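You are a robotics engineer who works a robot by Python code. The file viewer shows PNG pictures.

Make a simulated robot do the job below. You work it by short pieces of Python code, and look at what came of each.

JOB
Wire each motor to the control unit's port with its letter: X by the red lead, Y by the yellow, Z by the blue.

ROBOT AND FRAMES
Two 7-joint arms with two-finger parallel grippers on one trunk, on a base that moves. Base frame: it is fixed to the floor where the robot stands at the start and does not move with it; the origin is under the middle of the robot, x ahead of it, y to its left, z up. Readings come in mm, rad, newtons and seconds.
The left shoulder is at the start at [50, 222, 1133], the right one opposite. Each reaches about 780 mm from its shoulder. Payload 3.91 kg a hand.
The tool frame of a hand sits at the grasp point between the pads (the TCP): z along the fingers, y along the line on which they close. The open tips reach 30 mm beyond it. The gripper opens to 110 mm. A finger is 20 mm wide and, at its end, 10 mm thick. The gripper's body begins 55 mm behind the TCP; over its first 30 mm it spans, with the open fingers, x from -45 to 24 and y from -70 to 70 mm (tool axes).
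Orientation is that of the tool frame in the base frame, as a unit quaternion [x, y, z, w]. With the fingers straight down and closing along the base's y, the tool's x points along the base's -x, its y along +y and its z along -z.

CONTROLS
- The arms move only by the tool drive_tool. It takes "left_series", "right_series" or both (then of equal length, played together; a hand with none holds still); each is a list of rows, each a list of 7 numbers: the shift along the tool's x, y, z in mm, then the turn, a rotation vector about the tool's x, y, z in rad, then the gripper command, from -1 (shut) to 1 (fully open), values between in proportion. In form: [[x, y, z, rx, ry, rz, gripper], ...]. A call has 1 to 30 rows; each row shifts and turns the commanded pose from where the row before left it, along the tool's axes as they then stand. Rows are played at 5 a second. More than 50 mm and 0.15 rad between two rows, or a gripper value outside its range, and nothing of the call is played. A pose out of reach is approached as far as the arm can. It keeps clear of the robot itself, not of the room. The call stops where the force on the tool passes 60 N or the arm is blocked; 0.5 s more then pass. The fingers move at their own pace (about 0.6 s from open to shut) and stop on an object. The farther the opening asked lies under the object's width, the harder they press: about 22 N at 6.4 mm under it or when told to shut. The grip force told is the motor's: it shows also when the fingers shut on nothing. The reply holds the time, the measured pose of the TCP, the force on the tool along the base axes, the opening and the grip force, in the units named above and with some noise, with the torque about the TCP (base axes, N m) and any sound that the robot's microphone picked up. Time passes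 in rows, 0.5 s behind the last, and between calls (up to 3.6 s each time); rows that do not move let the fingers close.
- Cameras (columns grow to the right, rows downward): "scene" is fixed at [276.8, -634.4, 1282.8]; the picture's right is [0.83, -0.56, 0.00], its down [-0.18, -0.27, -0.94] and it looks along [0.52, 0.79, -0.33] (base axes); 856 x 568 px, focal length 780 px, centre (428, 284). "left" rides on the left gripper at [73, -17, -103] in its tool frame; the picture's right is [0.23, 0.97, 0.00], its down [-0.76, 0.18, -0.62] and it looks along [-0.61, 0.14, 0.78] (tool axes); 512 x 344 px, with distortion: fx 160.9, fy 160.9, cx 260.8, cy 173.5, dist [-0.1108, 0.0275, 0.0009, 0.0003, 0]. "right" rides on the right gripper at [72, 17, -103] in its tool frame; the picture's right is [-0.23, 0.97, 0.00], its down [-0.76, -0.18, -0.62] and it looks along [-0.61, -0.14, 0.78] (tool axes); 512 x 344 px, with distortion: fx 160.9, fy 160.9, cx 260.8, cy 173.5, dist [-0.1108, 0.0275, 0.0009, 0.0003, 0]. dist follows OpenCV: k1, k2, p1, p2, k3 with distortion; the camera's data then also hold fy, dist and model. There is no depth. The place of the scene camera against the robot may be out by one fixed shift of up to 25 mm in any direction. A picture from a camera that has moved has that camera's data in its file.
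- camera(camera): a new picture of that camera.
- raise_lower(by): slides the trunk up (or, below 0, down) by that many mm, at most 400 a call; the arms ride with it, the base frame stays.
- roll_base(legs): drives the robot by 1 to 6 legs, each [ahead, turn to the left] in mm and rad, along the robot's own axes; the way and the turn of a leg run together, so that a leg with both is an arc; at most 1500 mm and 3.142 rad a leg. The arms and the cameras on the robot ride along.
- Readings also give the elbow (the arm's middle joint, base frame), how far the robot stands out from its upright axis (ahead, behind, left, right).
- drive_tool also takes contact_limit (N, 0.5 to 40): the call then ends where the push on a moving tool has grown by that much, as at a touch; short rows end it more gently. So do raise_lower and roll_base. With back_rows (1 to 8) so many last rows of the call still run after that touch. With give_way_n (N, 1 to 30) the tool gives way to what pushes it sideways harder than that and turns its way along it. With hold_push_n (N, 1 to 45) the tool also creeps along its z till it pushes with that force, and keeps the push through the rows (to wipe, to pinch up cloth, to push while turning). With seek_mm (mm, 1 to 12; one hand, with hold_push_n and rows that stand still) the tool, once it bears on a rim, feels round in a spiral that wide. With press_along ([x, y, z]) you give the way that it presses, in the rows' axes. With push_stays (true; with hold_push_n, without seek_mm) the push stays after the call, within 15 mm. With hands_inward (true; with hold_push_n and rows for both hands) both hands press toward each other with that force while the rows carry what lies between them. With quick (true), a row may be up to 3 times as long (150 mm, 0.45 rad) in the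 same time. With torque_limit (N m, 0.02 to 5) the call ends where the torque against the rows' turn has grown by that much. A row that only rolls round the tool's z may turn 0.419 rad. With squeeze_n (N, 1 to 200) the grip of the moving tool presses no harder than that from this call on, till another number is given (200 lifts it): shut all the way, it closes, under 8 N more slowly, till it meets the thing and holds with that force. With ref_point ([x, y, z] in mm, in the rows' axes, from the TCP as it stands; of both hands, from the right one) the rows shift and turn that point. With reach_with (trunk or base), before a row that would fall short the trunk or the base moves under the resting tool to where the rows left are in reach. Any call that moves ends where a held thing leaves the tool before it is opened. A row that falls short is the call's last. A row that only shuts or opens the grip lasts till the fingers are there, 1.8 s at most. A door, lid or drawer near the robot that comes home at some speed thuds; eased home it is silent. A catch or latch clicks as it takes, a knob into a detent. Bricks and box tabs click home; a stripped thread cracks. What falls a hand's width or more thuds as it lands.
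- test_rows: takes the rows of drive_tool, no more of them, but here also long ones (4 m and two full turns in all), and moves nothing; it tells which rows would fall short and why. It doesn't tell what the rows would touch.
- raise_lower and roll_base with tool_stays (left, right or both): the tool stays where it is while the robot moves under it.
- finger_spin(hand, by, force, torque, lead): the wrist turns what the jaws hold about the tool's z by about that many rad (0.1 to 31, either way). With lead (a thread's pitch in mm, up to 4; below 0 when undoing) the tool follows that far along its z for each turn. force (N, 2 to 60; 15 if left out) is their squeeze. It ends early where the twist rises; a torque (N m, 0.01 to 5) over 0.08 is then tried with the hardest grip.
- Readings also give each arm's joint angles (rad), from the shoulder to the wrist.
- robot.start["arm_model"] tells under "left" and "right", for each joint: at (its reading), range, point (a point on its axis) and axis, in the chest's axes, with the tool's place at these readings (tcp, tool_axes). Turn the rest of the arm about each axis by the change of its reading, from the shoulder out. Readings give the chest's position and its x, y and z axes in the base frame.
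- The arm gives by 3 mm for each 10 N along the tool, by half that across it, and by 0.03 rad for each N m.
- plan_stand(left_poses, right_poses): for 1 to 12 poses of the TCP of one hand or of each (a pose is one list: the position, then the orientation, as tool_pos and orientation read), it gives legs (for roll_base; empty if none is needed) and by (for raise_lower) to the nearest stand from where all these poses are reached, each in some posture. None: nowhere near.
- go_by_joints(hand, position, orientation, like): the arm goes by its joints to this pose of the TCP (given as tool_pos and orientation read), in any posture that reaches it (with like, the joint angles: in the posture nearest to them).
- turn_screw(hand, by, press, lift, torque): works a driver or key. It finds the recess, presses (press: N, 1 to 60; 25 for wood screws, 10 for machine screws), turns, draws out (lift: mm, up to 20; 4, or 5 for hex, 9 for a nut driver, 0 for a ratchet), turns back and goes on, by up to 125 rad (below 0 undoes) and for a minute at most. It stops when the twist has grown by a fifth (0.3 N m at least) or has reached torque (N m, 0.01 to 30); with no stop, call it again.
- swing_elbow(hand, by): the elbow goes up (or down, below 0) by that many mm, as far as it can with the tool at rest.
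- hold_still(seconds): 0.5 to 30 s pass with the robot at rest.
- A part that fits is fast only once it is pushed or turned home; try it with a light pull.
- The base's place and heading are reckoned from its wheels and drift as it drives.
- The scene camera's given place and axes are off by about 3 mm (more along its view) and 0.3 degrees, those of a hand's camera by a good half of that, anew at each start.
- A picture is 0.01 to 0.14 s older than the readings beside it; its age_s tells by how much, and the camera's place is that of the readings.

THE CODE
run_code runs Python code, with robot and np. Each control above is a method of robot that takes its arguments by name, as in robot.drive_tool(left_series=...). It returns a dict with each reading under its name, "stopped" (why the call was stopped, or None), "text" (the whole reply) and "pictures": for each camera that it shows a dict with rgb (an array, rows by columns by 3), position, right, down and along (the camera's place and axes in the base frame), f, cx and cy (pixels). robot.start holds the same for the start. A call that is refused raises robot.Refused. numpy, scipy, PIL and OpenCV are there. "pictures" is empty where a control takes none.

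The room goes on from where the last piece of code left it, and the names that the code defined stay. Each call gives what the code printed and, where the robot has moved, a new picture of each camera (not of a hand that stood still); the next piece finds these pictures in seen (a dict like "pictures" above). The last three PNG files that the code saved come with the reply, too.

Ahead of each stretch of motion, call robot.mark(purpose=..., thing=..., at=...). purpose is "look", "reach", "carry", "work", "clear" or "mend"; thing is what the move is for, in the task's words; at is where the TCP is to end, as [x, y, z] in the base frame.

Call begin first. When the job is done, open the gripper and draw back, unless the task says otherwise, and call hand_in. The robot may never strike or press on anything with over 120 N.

Request:
begin()

```text
The code runs in /workdir/runs/start0.
clock: 0.0
left_tool_pos: [293.4, 174.8, 1174.6]
left_orientation: [-0.001, 1.0, -0.001, -0.001]
left_wrist_force: [-0.1, -0.2, -0.5]
left_torque: [0.03, 0.01, -0.02]
left_gripper_width: 110.1
left_grip_force: 0.0
left_joint angles: [2.018, 0.817, -1.197, 2.042, -0.927, 2.002, -1.707]
left_elbow: [243.4, 424.6, 1234.5]
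right_tool_pos: [383.2, -127.0, 1147.1]
right_orientation: [0.0, 1.0, 0.0, 0.0]
right_wrist_force: [0.9, 0.5, -0.3]
right_torque: [0.0, 0.02, -0.05]
right_gripper_width: 110.0
right_grip_force: 0.1
right_joint angles: [1.84, 0.583, -1.21, 1.768, -1.22, 2.011, -1.834]
right_elbow: [300.8, -370.6, 1207.6]
trunk travel left (down, up): [-375.0, 107.0]
robot x, y, heading: [0.5, -2.6, 0.001]
stands out: [428.0, 293.0, 493.0, 438.0]
chest position: [-0.1, 0.2, 1133.7]
chest axes: [[1.0, 0.0, 0.0], [0.0, 1.0, 0.0], [0.0, 0.0, 1.0]]
at 0 s; pictures: scene, right, left
```

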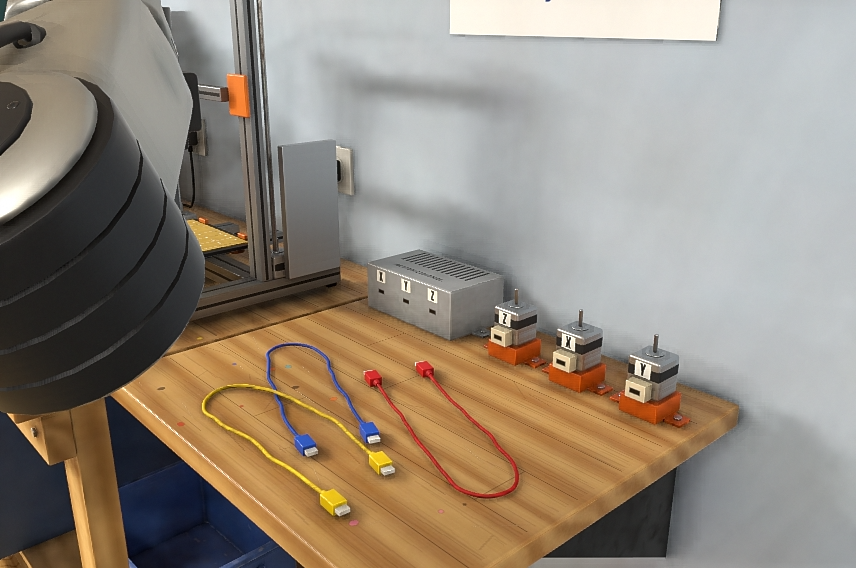

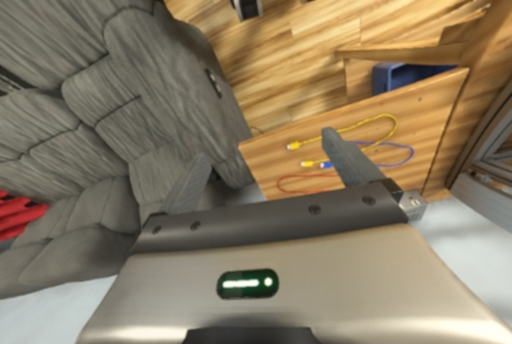

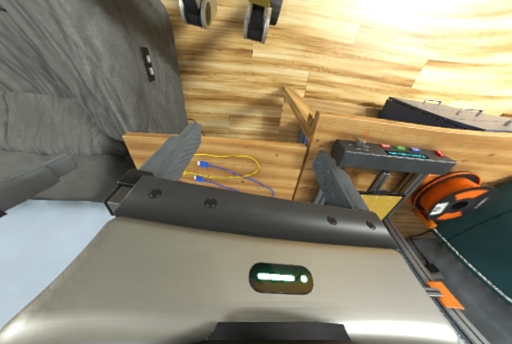

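```python
import numpy as np, cv2, json
from PIL import Image
S=robot.start
print(S.keys())
for k,v in S['pictures'].items():
    print(k,{a:(b if a!='rgb' else b.shape) for a,b in v.items()})
print(S['arm_model'])
print(S['text'])
def save(img,name,box=None,s=1):
    im=Image.fromarray(img)
    if box: im=im.crop(box)
    if s!=1: im=im.resize((int(im.width*s),int(im.height*s)),Image.BICUBIC)
    im.save(name)
sc=S['pictures']['scene']['rgb']
save(sc,'a.png',(350,230,710,440),4)
save(sc,'b.png',(180,320,540,540),4)
```

```text
dict_keys(['stopped', 'text', 'clock', 'left_tool_pos', 'left_orientation', 'left_wrist_force', 'left_torque', 'left_gripper_width', 'left_grip_force', 'left_joint angles', 'left_elbow', 'right_tool_pos', 'right_orientation', 'right_wrist_force', 'right_torque', 'right_gripper_width', 'right_grip_force', 'right_joint angles', 'right_elbow', 'trunk travel left (down, up)', 'robot x, y, heading', 'stands out', 'chest position', 'chest axes', 'pictures', 'arm_model'])
scene {'position': array([ 276.8, -634.4, 1282.8]), 'right': array([ 0.8315, -0.5555,  0.    ]), 'down': array([-0.1826, -0.2733, -0.9444]), 'along': array([ 0.5246,  0.7853, -0.3287]), 'f': 780.3, 'cx': 428.0, 'cy': 284.0, 'age_s': 0.027, 'rgb': (568, 856, 3)}
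right {'position': array([ 311. , -109. , 1250.8]), 'right': array([2.279e-01, 9.737e-01, 7.000e-04]), 'down': array([ 0.7625, -0.1789,  0.6218]), 'along': array([ 0.6055, -0.1412, -0.7832]), 'f': 160.9, 'cx': 260.8, 'cy': 173.5, 'fy': 160.9, 'dist': array([-0.1108,  0.0275,  0.0009,  0.0003,  0.    ]), 'model': 'radial', 'age_s': 0.049, 'rgb': (344, 512, 3)}
left {'position': array([ 223.1,  157.5, 1278.8]), 'right': array([-0.2301,  0.9731, -0.0038]), 'down': array([0.7598, 0.182 , 0.6242]), 'along': array([ 0.6081,  0.1407, -0.7813]), 'f': 160.9, 'cx': 260.8, 'cy': 173.5, 'fy': 160.9, 'dist': array([-0.1108,  0.0275,  0.0009,  0.0003,  0.    ]), 'model': 'radial', 'age_s': 0.029, 'rgb': (344, 512, 3)}
{'left': {'at': [2.0169, 0.81647, -1.19747, 2.04256, -0.92625, 2.00189, -1.70658], 'range': [[-1.15192, 2.96706], [-0.40143, 2.56563], [-2.56563, 2.56563], [0.03491, 2.51327], [-2.86234, 2.86234], [-2.00713, 2.00713], [-3.00197, 3.00197]], 'point': [[50.0, 157.8, 0.0], [50.0, 222.2, 0.0], [105.2, 287.3, 26.4], [243.0, 426.3, 100.4], [269.6, 350.7, 149.9], [293.9, 174.6, 232.1], [294.0, 174.5, 177.1]], 'axis': [[0.0, -1.0, 0.0], [-0.4314, 0.0, 0.9022], [-0.6178, -0.7287, -0.2954], [0.6414, -0.2498, -0.7254], [-0.1244, 0.8992, -0.4196], [0.9905, 0.1372, 0.0004], [-0.0006, 0.0018, 1.0]], 'slides': [False, False, False, False, False, False, False], 'tcp': [294.0, 174.2, 42.1], 'tool_axes': [[-1.0, -0.0018, -0.0006], [-0.0018, 1.0, -0.0018], [0.0006, -0.0018, -1.0]]}, 'right': {'at': [1.83958, 0.58277, -1.20899, 1.76732, -1.21964, 2.00992, -1.83521], 'range': [[-1.15192, 2.96706], [-0.40143, 2.56563], [-2.56563, 2.56563], [0.03491, 2.51327], [-2.86234, 2.86234], [-2.00713, 2.00713], [-3.00197, 3.00197]], 'point': [[50.0, -157.8, 0.0], [50.0, -222.2, 0.0], [121.9, -271.4, 19.8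], [297.6, -370.4, 75.6], [336.8, -297.7, 121.0], [383.3, -126.6, 204.3], [383.2, -126.6, 149.3]], 'axis': [[0.0, -1.0, 0.0], [0.2656, 0.0, -0.9641], [0.805, -0.5503, 0.2218], [-0.4362, -0.2956, 0.8499], [0.2372, 0.8733, 0.4255], [-0.9651, 0.2618, 0.0005], [-0.0004, 0.0004, -1.0]], 'slides': [False, False, False, False, False, False, False], 'tcp': [383.2, -126.5, 14.3], 'tool_axes': [[-1.0, 0.0005, 0.0004], [0.0005, 1.0, 0.0004], [-0.0004, 0.0004, -1.0]]}}
clock: 0.0
left_tool_pos: [293.4, 174.8, 1174.6]
left_orientation: [-0.001, 1.0, -0.001, -0.001]
left_wrist_force: [-0.1, -0.2, -0.5]
left_torque: [0.03, 0.01, -0.02]
left_gripper_width: 110.1
left_grip_force: 0.0
left_joint angles: [2.018, 0.817, -1.197, 2.042, -0.927, 2.002, -1.707]
left_elbow: [243.4, 424.6, 1234.5]
right_tool_pos: [383.2, -127.0, 1147.1]
right_orientation: [0.0, 1.0, 0.0, 0.0]
right_wrist_force: [0.9, 0.5, -0.3]
right_torque: [0.0, 0.02, -0.05]
right_gripper_width: 110.0
right_grip_force: 0.1
right_joint angles: [1.84, 0.583, -1.21, 1.768, -1.22, 2.011, -1.834]
right_elbow: [300.8, -370.6, 1207.6]
trunk travel left (down, up): [-375.0, 107.0]
robot x, y, heading: [0.5, -2.6, 0.001]
stands out: [428.0, 293.0, 493.0, 438.0]
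chest position: [-0.1, 0.2, 1133.7]
chest axes: [[1.0, 0.0, 0.0], [0.0, 1.0, 0.0], [0.0, 0.0, 1.0]]
at 0 s; pictures: a.png, b.png
```

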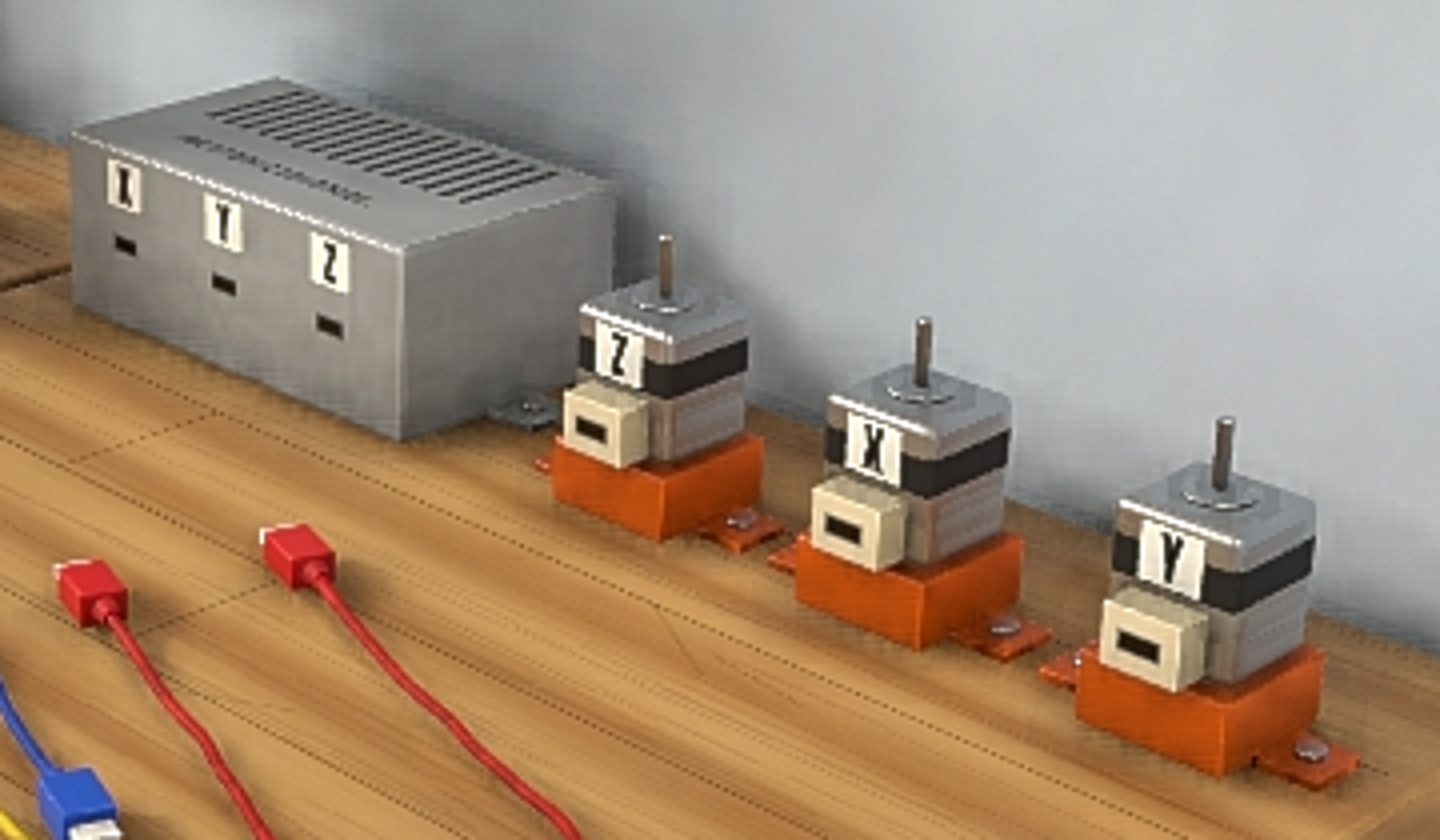

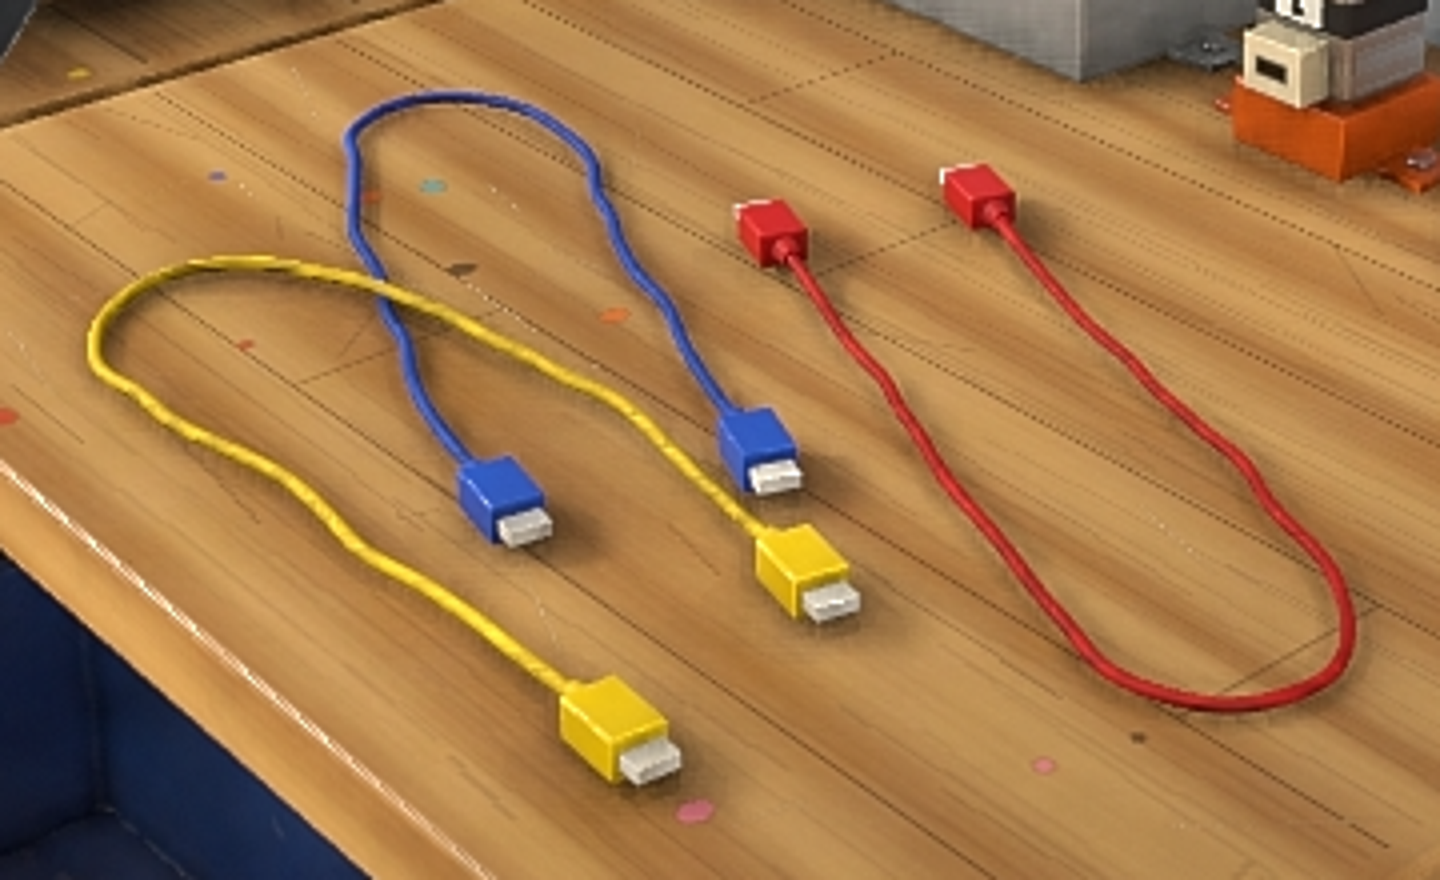

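```python
P0=S['pictures']
save(P0['right']['rgb'],'a.png',(230,50,480,220),6)
save(P0['left']['rgb'],'b.png',(110,100,340,220),6)
save(sc,'c.png',None,2)
```

```text
at 0 s; pictures: a.png, b.png, c.png
```

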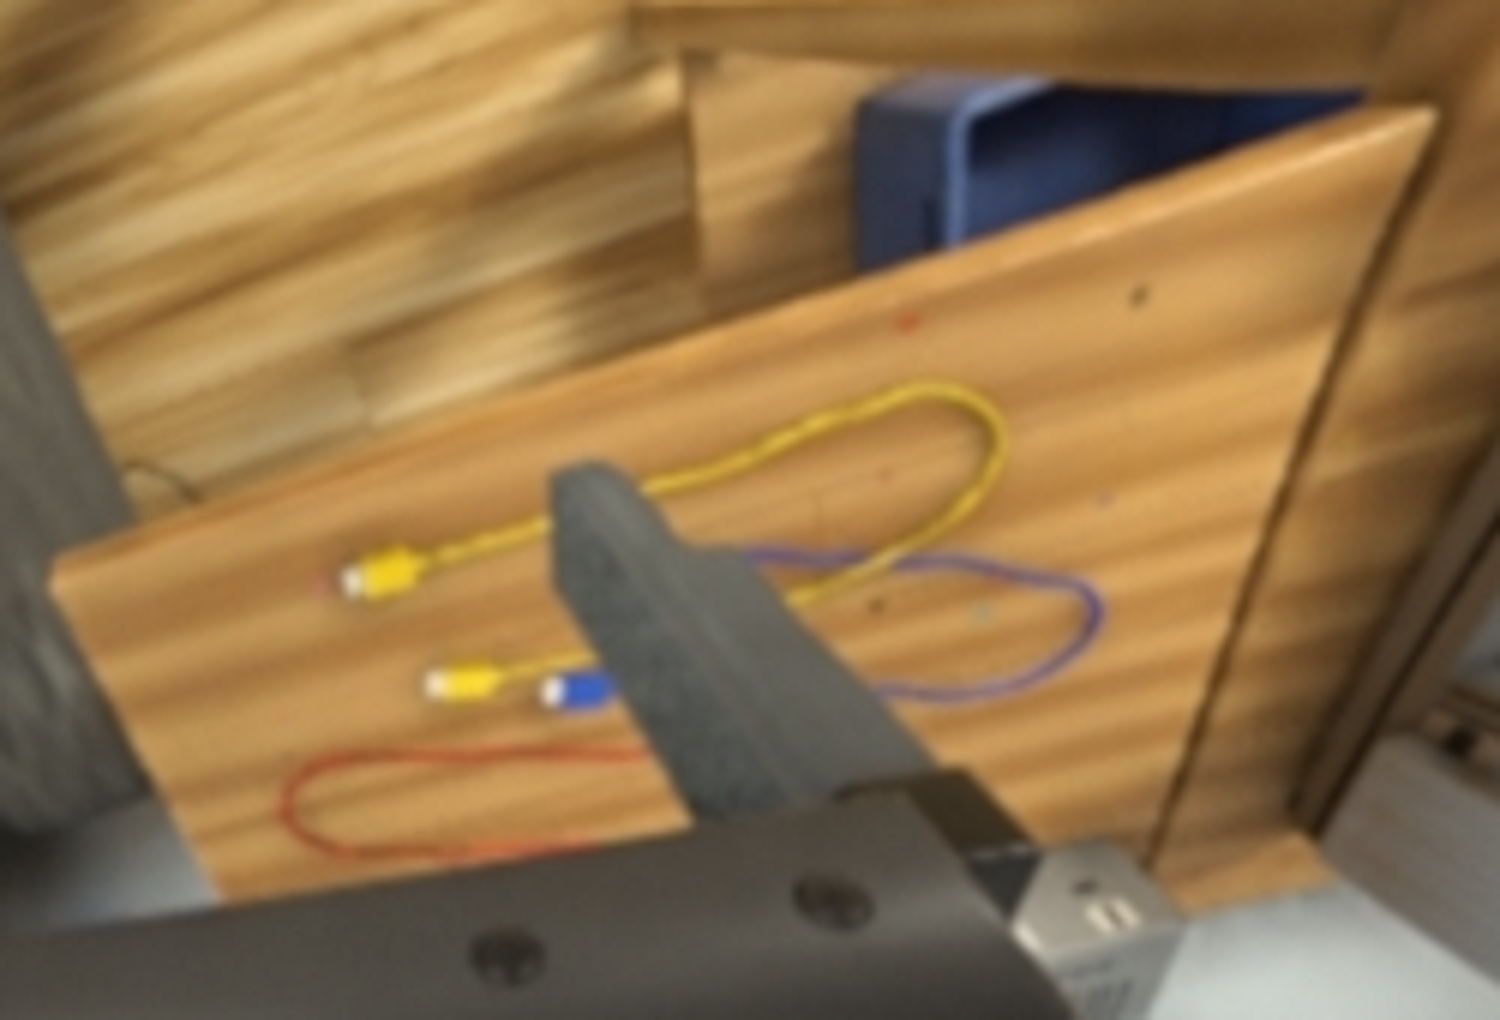

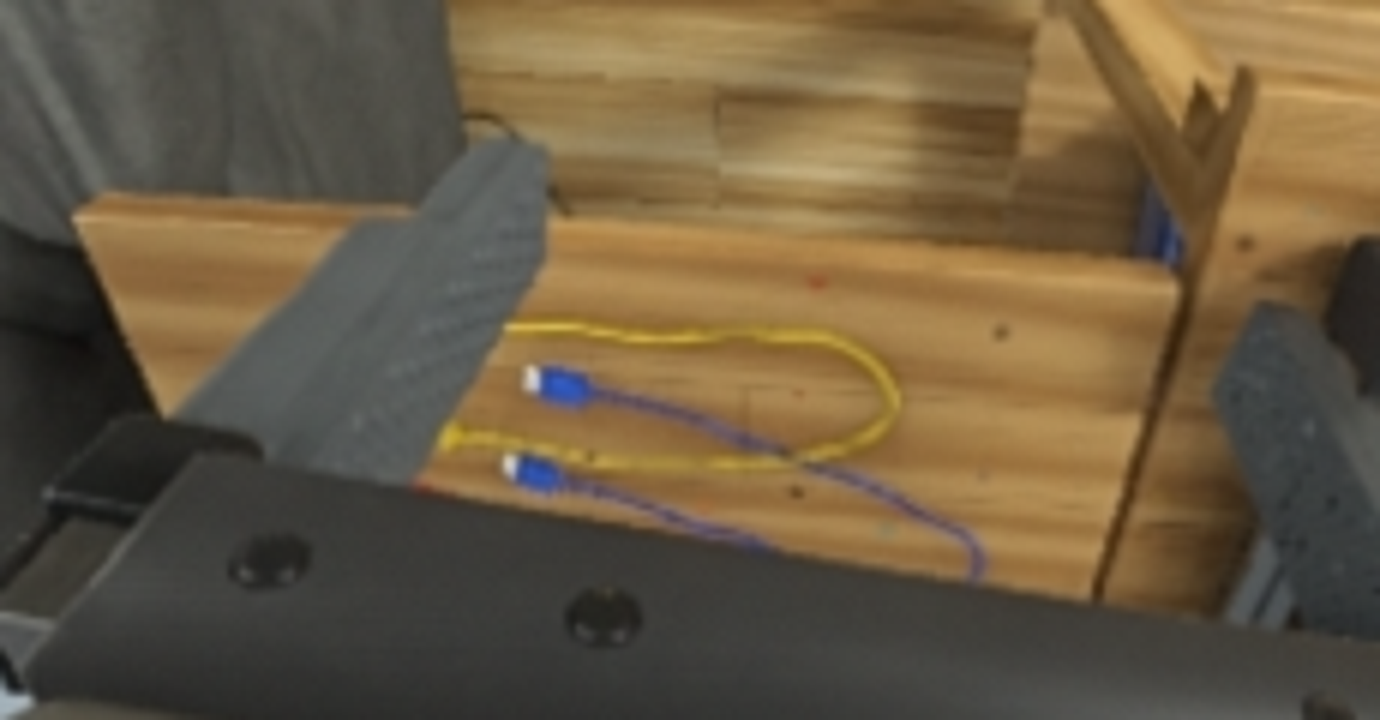

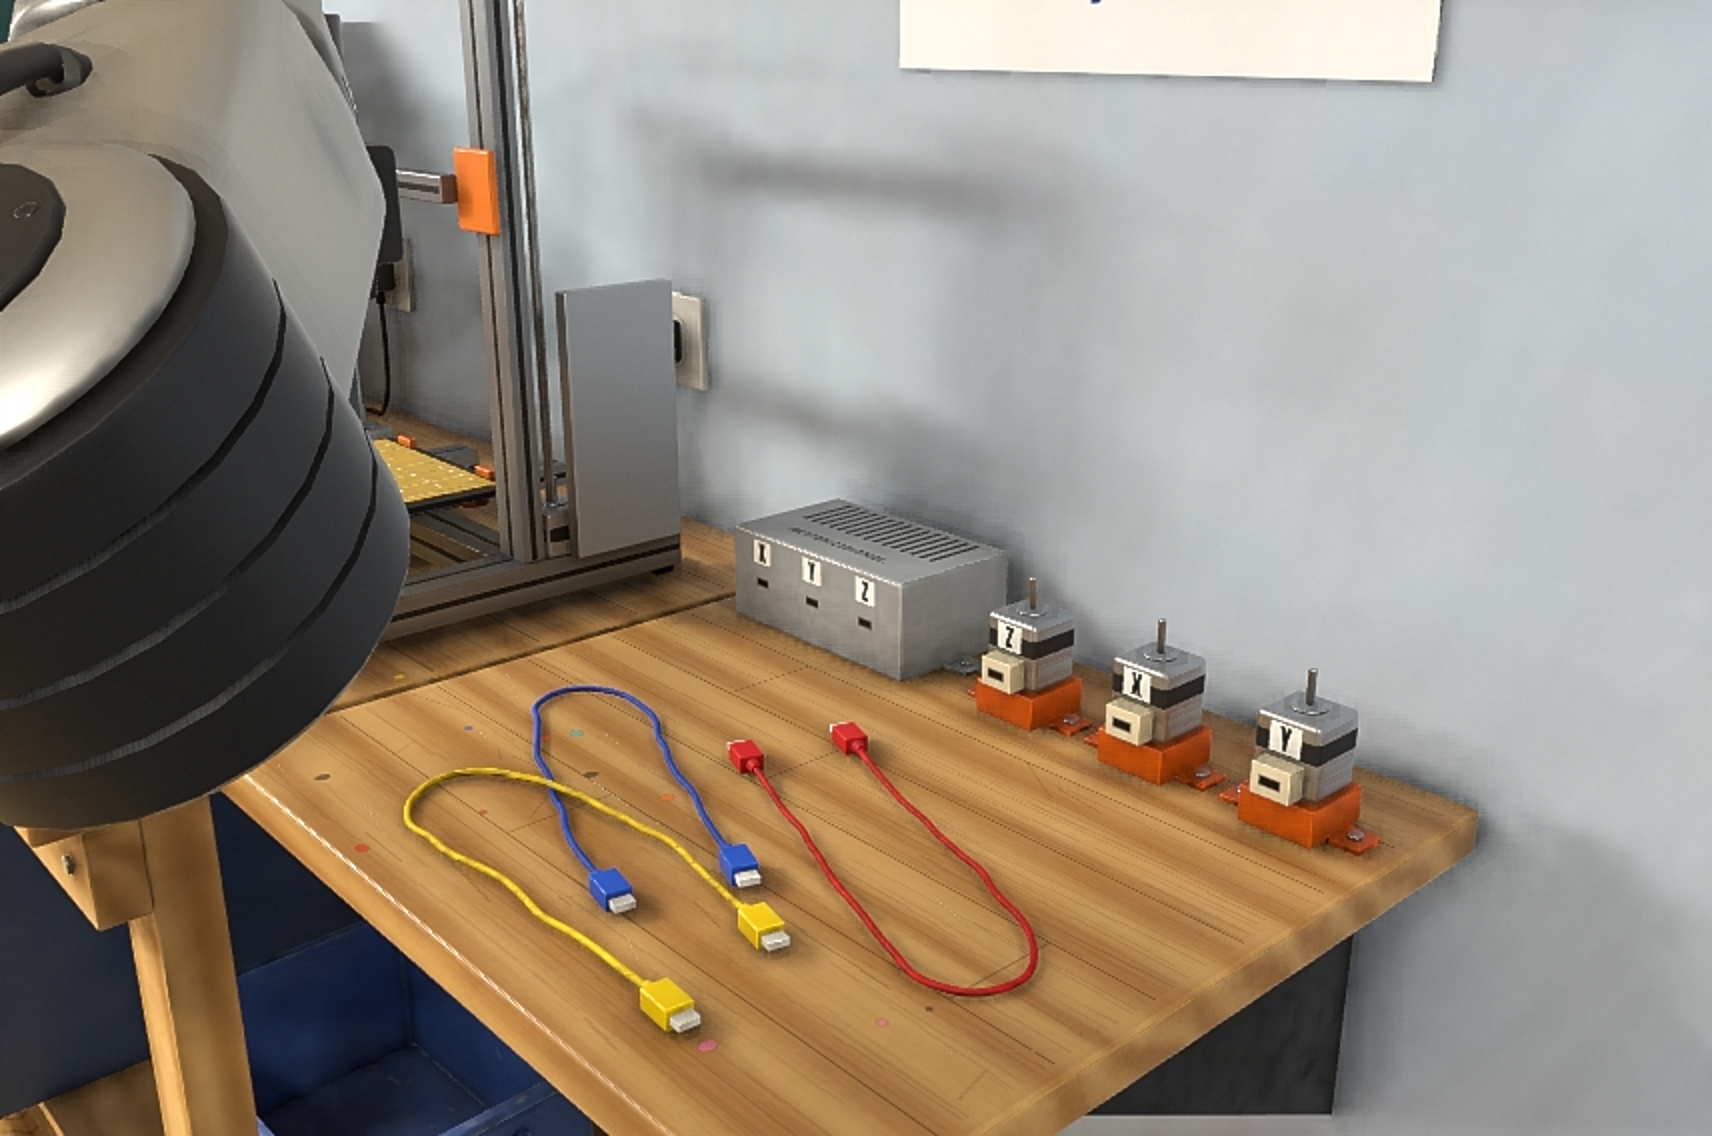

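```python
from scipy.spatial.transform import Rotation as Rot
from scipy.optimize import least_squares
def camR(c): 
    R=np.array([c['right'],c['down'],c['along']],float)
    u,s,vt=np.linalg.svd(R); return u@vt
def ray(c,u,v):
    if 'dist' in c:
        K=np.array([[c['f'],0,c['cx']],[0,c['fy'],c['cy']],[0,0,1]])
        p=cv2.undistortPointsIter(np.array([[[u,v]]],float),K,np.array(c['dist'],float),None,None,(cv2.TERM_CRITERIA_COUNT|cv2.TERM_CRITERIA_EPS,100,1e-9))[0,0]
    else: p=[(u-c['cx'])/c['f'],(v-c['cy'])/c['f']]
    d=camR(c).T@np.array([p[0],p[1],1.]); return np.array(c['position'],float),d/np.linalg.norm(d)
def proj(c,P):
    P=np.atleast_2d(np.array(P,float)); q=(P-np.array(c['position']))@camR(c).T
    x=q[:,0]/q[:,2];y=q[:,1]/q[:,2]
    if 'dist' in c:
        k1,k2,p1,p2,k3=c['dist'];r2=x*x+y*y;f=1+k1*r2+k2*r2*r2+k3*r2**3
        x,y=x*f+2*p1*x*y+p2*(r2+2*x*x),y*f+p1*(r2+2*y*y)+2*p2*x*y
    return np.stack([x*c['f']+c['cx'],y*c.get('fy',c['f'])+c['cy']],1)
def tri(rays):
    A=np.zeros((3,3));b=np.zeros(3)
    for o,d in rays:
        M=np.eye(3)-np.outer(d,d);A+=M;b+=M@o
    p=np.linalg.solve(A,b)
    return p,[round(float(np.linalg.norm(np.cross(p-o,d))),1) for o,d in rays]
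def onz(c,u,v,z):
    o,d=ray(c,u,v);return o+d*(z-o[2])/d[2]
def onx(c,u,v,x):
    o,d=ray(c,u,v);return o+d*(x-o[0])/d[0]
np.set_printoptions(precision=2,suppress=True,linewidth=150)
pts=[((908,322),(817,282),(181,424.3)),((1138,296),(1001,331),(161.3,388.5)),((877,606),(796,493),(295.3,387.3)),((981,613),(885,529),(288.2,366.6)),((1104,498),(984,474),(234.3,364)),((884,474),(798,393),(241.5,406))]
for r,l,s in pts:
    rr=ray(P0['right'],r[0]/6+230,r[1]/6+50);ll=ray(P0['left'],l[0]/6+110,l[1]/6+100);ss=ray(P0['scene'],*s)
    print(tri([rr,ll]),tri([rr,ll,ss]),tri([rr,ss]))
```

```text
(array([473.35, 168.56, 842.19]), [1.5, 1.5]) (array([475.07, 168.67, 842.46]), [0.6, 3.1, 3.3]) (array([476.49, 169.15, 843.  ]), [1.8, 1.8])
(array([480.84, 269.51, 841.38]), [1.9, 1.9]) (array([481.94, 269.22, 842.84]), [0.3, 3.6, 3.3]) (array([483.15, 268.38, 844.5 ]), [1.5, 1.5])
(array([619.34, 181.56, 842.56]), [1.6, 1.6]) (array([621.72, 181.98, 842.06]), [0.8, 3.1, 3.0]) (array([623.72, 183.64, 841.92]), [1.5, 1.5])
(array([636.2 , 240.69, 842.41]), [1.5, 1.5]) (array([638.59, 241.22, 842.25]), [0.8, 3.2, 3.4]) (array([640.53, 242.81, 842.35]), [1.8, 1.8])
(array([580.59, 289.11, 839.97]), [1.9, 1.9]) (array([582.38, 289.18, 841.16]), [0.5, 4.0, 4.3]) (array([583.8 , 289.15, 842.6 ]), [2.3, 2.3])
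(array([544.28, 170.51, 843.  ]), [1.2, 1.2]) (array([546.85, 170.86, 842.7 ]), [1.2, 3.1, 4.0]) (array([548.55, 172.06, 842.8 ]), [2.5, 2.5])
at 0 s; pictures: none, as the robot has not moved
```

```python
ZT=842.
C=P0['scene']
def A(u,v): return (u/4+350,v/4+230)
def B(u,v): return (u/4+180,v/4+320)
for n,p in dict(box_bl=A(74,303),box_br=A(401,440),mZ_bl=A(555,498),mZ_br=A(662,540),mX_bl=A(797,600),mX_br=A(919,648),mY_bl=A(1078,716),mY_br=A(1222,775),tab_corner=(738,406),tab_edge1=(125,387),tab_edge2=(330,567),tab_r=(515,567),tab_l1=(165,357),tab_l2=(368,298),printer1=(340.5,283)).items():
    print(n,onz(C,*p,ZT))
# top-down rectified view
def topdown(c,z,x0=400,x1=1000,y0=-250,y1=450,s=2):
    xs=np.arange(x1,x0,-1/s);ys=np.arange(y1,y0,-1/s)
    X,Y=np.meshgrid(xs,ys,indexing='ij')
    uv=proj(c,np.stack([X.ravel(),Y.ravel(),np.full(X.size,z)],1)).reshape(X.shape+(2,)).astype(np.float32)
    im=cv2.remap(c['rgb'],uv[...,0]-0.5,uv[...,1]-0.5,cv2.INTER_CUBIC)
    im=np.ascontiguousarray(im)
    for x in range(int(np.ceil(x0/50))*50,int(x1),50):
        cv2.line(im,(0,int((x1-x)*s)),(12,int((x1-x)*s)),(255,255,255),1);cv2.putText(im,str(x),(14,int((x1-x)*s)+4),0,0.45,(255,255,255),1)
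    for y in range(int(np.ceil(y0/50))*50,int(y1),50):
        cv2.line(im,(int((y1-y)*s),0),(int((y1-y)*s),12),(255,255,255),1);cv2.putText(im,str(y),(int((y1-y)*s)-12,26),0,0.45,(255,255,255),1)
    return im
Image.fromarray(topdown(C,ZT+3)).save('a.png')
```

```text
box_bl [843.13 383.77 842.  ]
box_br [871.86 199.27 842.  ]
mZ_bl [886.7  129.35 842.  ]
mZ_br [895.44  83.13 842.  ]
mX_bl [902.35  24.84 842.  ]
mX_br [911.07 -20.87 842.  ]
mY_bl [919.12 -78.62 842.  ]
mY_br [ 927.   -125.82  842.  ]
tab_corner [1041.52 -151.48  842.  ]
tab_edge1 [449.51 303.8  842.  ]
tab_edge2 [ 509.25 -137.96  842.  ]
tab_r [ 638.72 -224.45  842.  ]
tab_l1 [517.02 366.49 842.  ]
tab_l2 [860.13 415.32 842.  ]
printer1 [857.75 506.94 842.  ]
at 0 s; pictures: a.png
```

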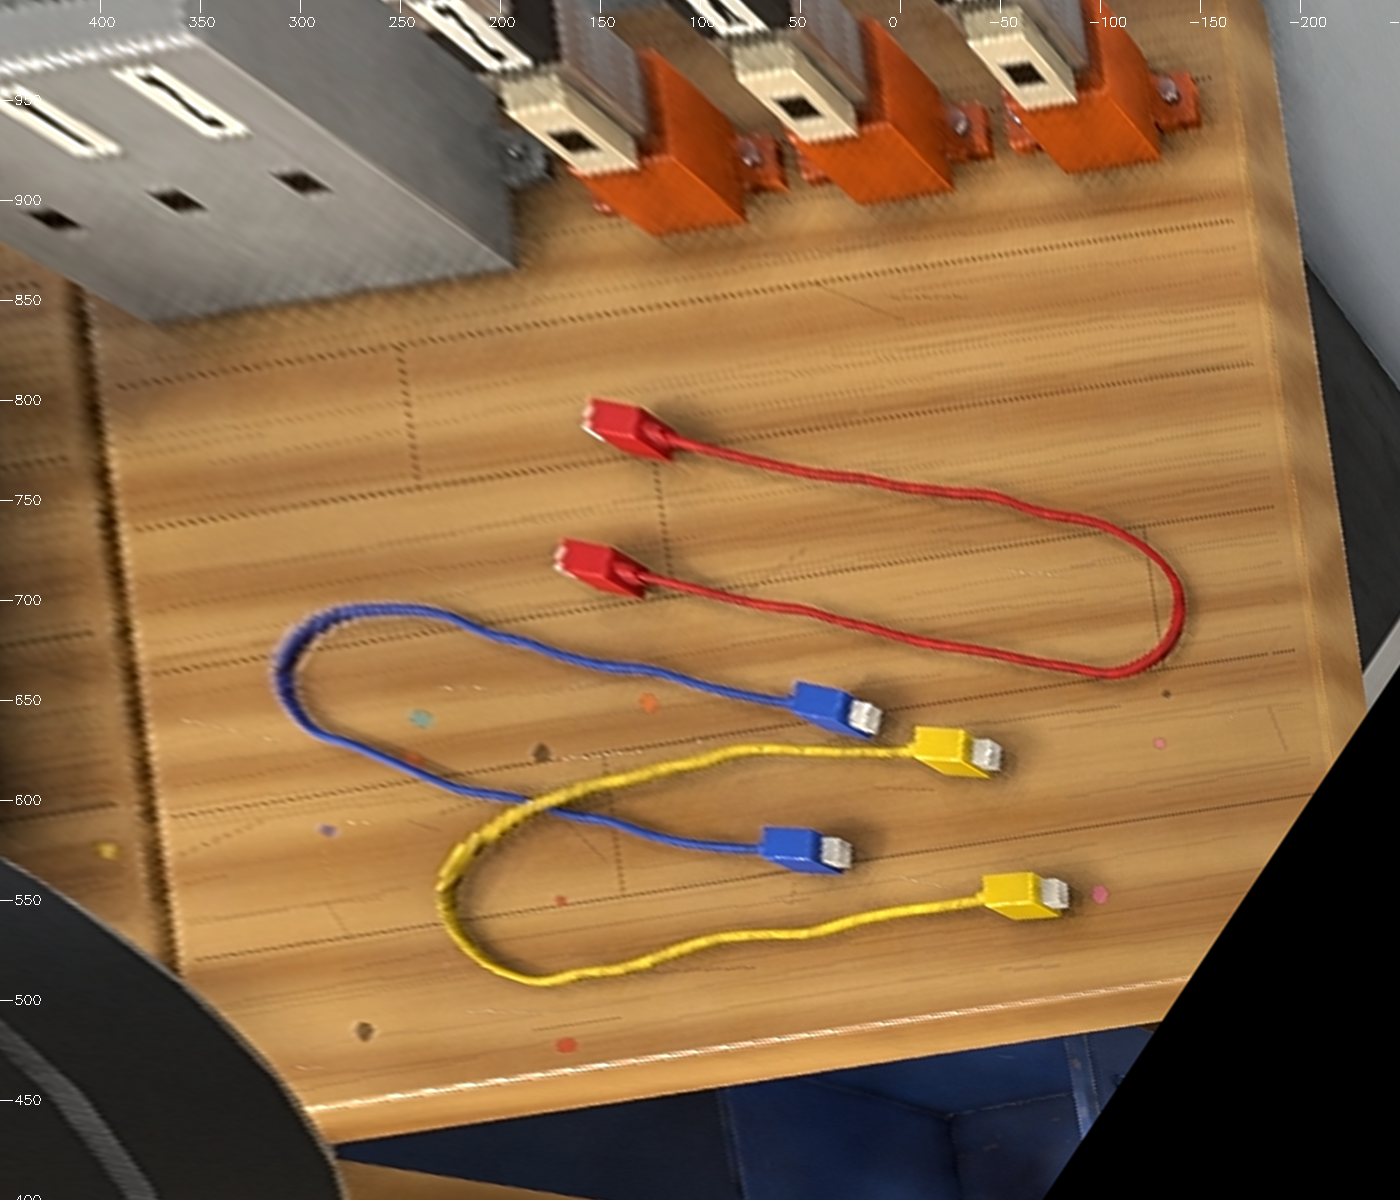

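```python
def td2(c,z,x0,x1,y0,y1,s):
    xs=np.arange(x1,x0,-1/s);ys=np.arange(y1,y0,-1/s)
    X,Y=np.meshgrid(xs,ys,indexing='ij')
    Pw=np.stack([X.ravel(),Y.ravel(),np.full(X.size,z)],1)
    uv=proj(c,Pw); q=(Pw-c['position'])@camR(c).T
    uv[q[:,2]<1]=-100
    uv=uv.reshape(X.shape+(2,)).astype(np.float32)
    im=np.ascontiguousarray(cv2.remap(c['rgb'],uv[...,0]-0.5,uv[...,1]-0.5,cv2.INTER_CUBIC))
    for x in range(int(np.ceil(x0/100))*100,int(x1),100):
        cv2.line(im,(0,int((x1-x)*s)),(im.shape[1],int((x1-x)*s)),(255,255,255),1);cv2.putText(im,str(x),(14,int((x1-x)*s)-2),0,0.45,(0,0,255),1)
    for y in range(int(np.ceil(y0/100))*100,int(y1),100):
        cv2.line(im,(int((y1-y)*s),0),(int((y1-y)*s),im.shape[0]),(255,255,255),1);cv2.putText(im,str(y),(int((y1-y)*s)-12,26),0,0.45,(0,0,255),1)
    return im
Image.fromarray(td2(P0['left'],0,-200,1100,-800,900,0.8)).save('a.png')
Image.fromarray(td2(P0['left'],ZT,100,1100,-500,900,0.9)).save('b.png')
save(P0['left']['rgb'],'c.png',None,3)
```

```text
at 0 s; pictures: a.png, b.png, c.png
```

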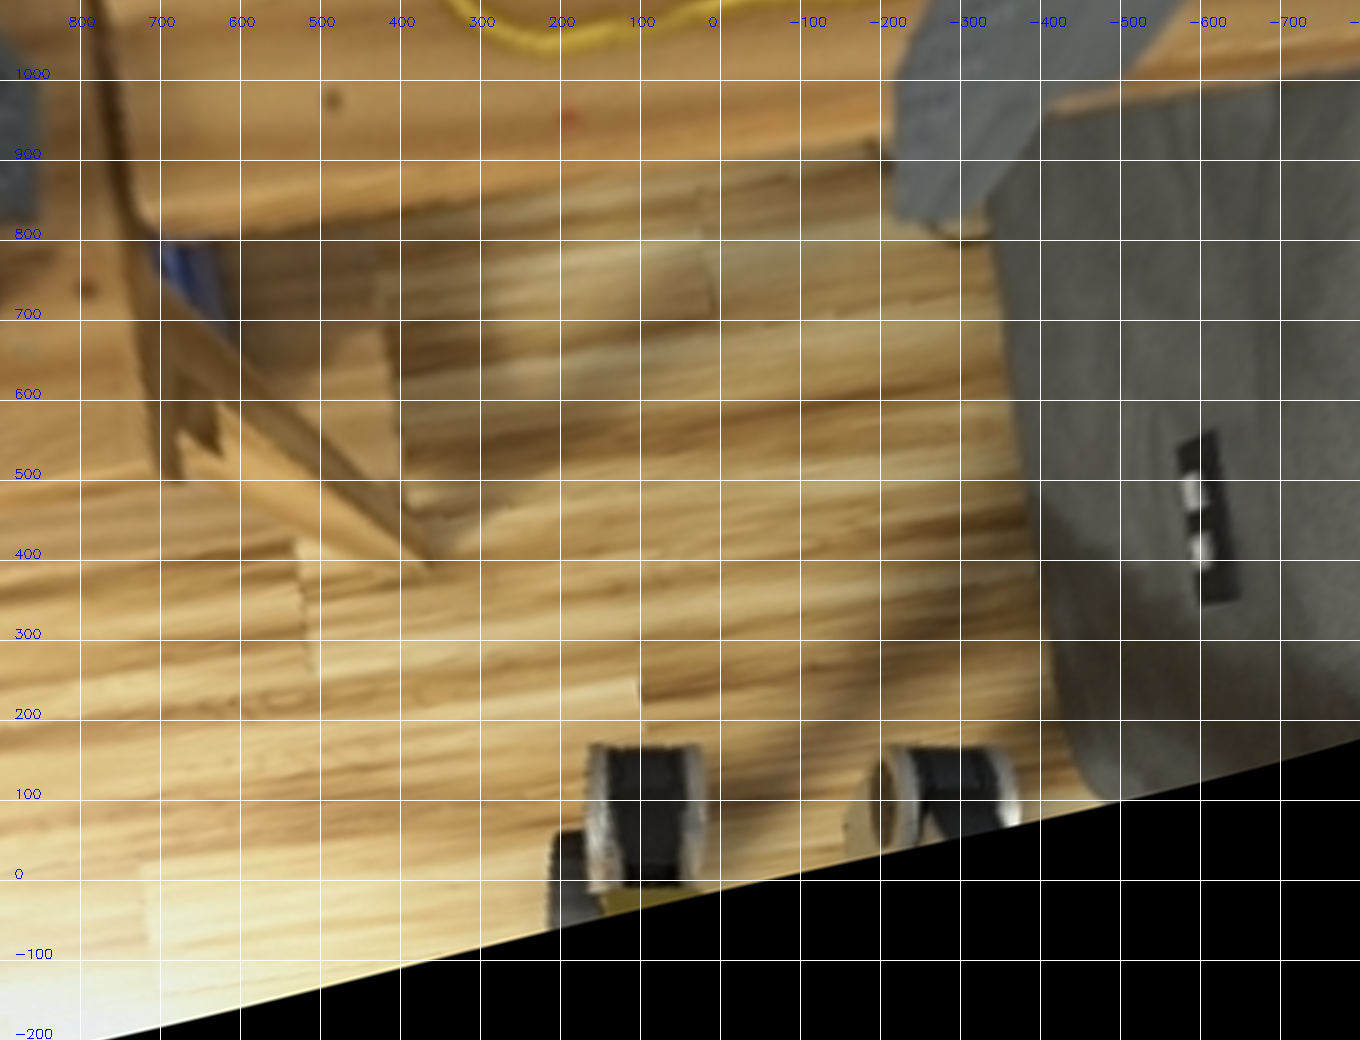

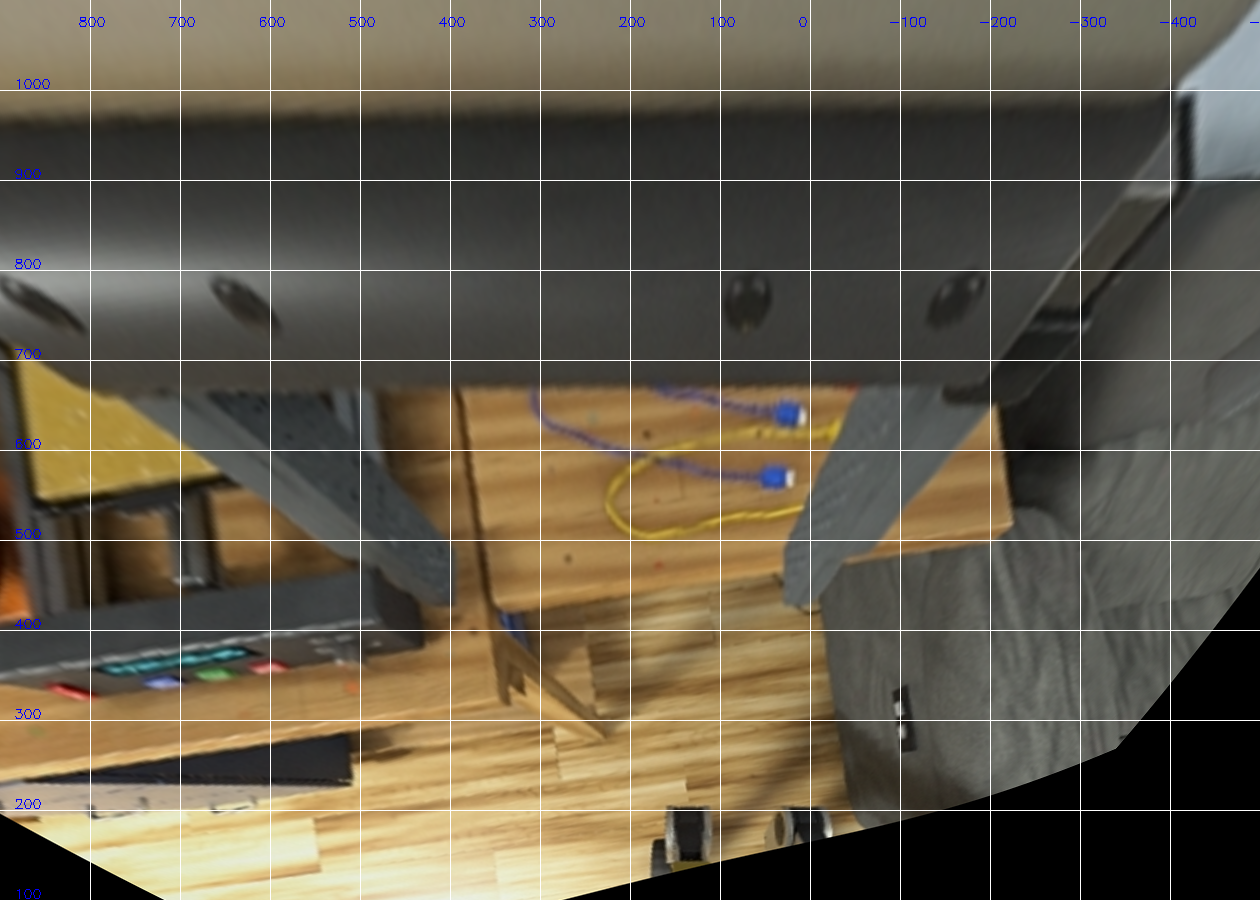

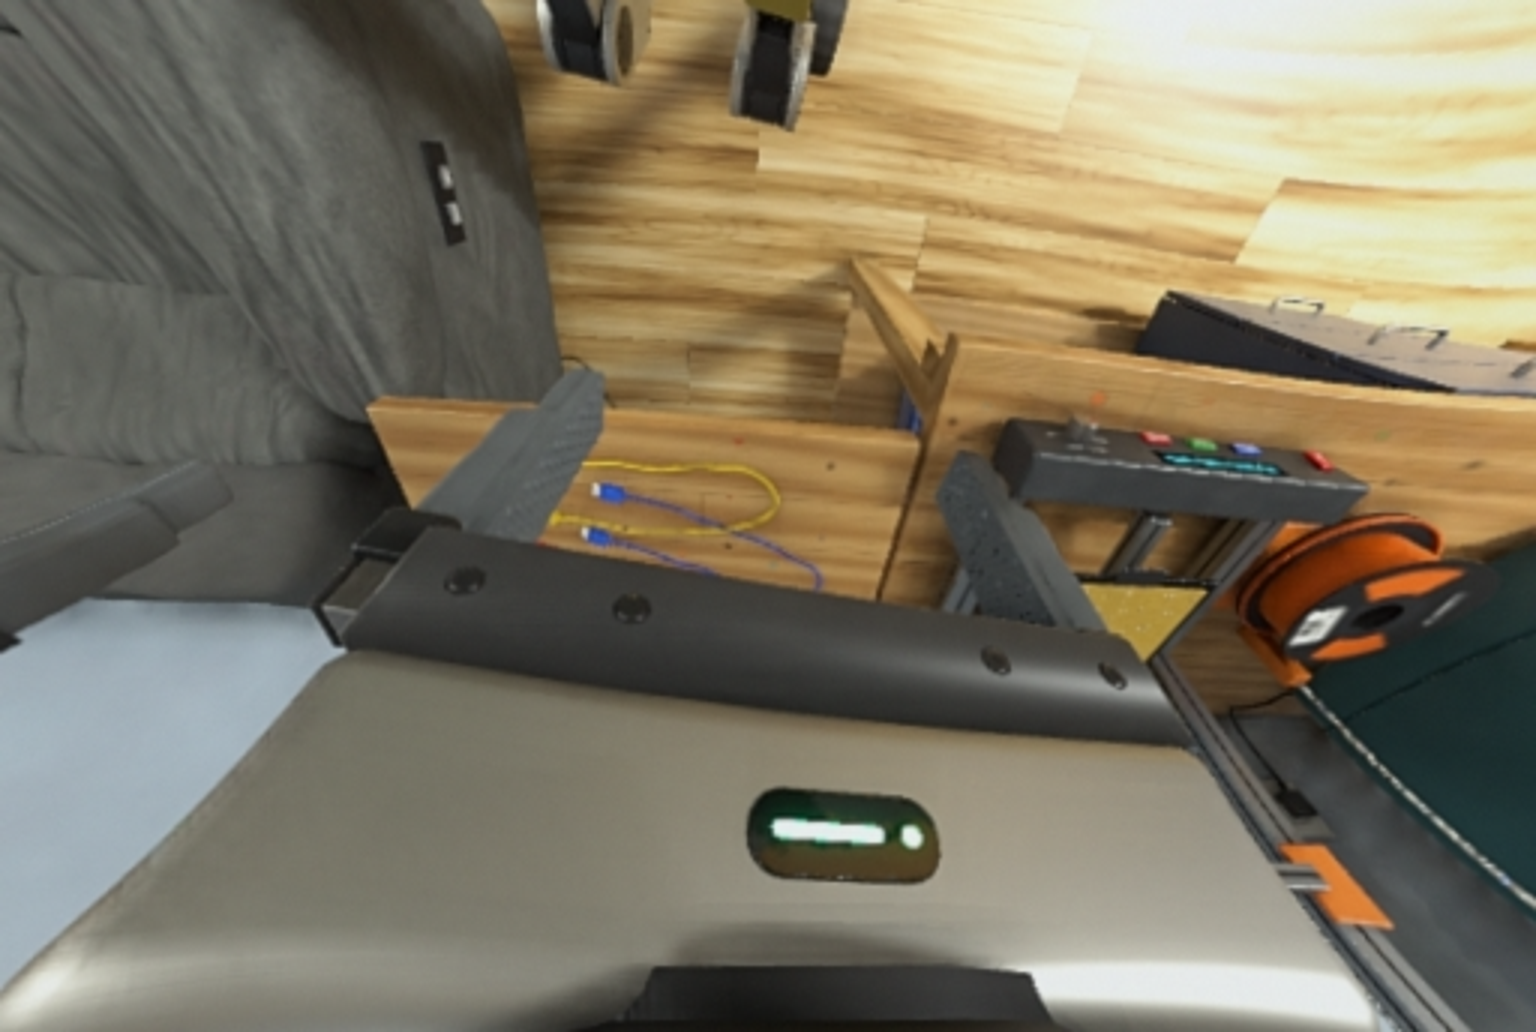

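```python
def avg(cam,n=6):
    ps=[robot.camera(camera=cam)['pictures'][cam] for i in range(n)]
    c=dict(ps[-1]); c['rgb']=np.clip(np.mean([p['rgb'].astype(float) for p in ps],0)+0.5,0,255).astype(np.uint8)
    for k in ('position','right','down','along'): c[k]=np.mean([p[k] for p in ps],0)
    return c
C=avg('scene',8)
print(C['position'],robot.camera(camera='scene')['text'])
def crop(c,box,s,name=None):
    im=Image.fromarray(c['rgb']).crop(box); im=im.resize((int(im.width*s),int(im.height*s)),Image.LANCZOS)
    if name: im.save(name)
    return im
def sheet(ims,cols,name):
    w=max(i.width for i in ims);h=max(i.height for i in ims)
    out=Image.new('RGB',(w*cols,h*((len(ims)+cols-1)//cols)))
    for k,i in enumerate(ims): out.paste(i,(w*(k%cols),h*(k//cols)))
    out.save(name)
cent=dict(Y1=(335,503),Y2=(382,463),B1=(306,445),B2=(370,432),R1=(373,378),R2=(424,368))
sheet([crop(C,(u-20,v-20,u+20,v+20),12) for u,v in cent.values()],3,'a.png')
pc=dict(bX=(381,287),bY=(406,297),bZ=(432,307),mZ=(501,336),mX=(564,361),mY=(638,390))
sheet([crop(C,(u-20,v-20,u+20,v+20),12) for u,v in pc.values()],3,'b.png')
```

```text
[ 276.8 -634.4 1282.8] taken
at 0 s; pictures: a.png, b.png
```

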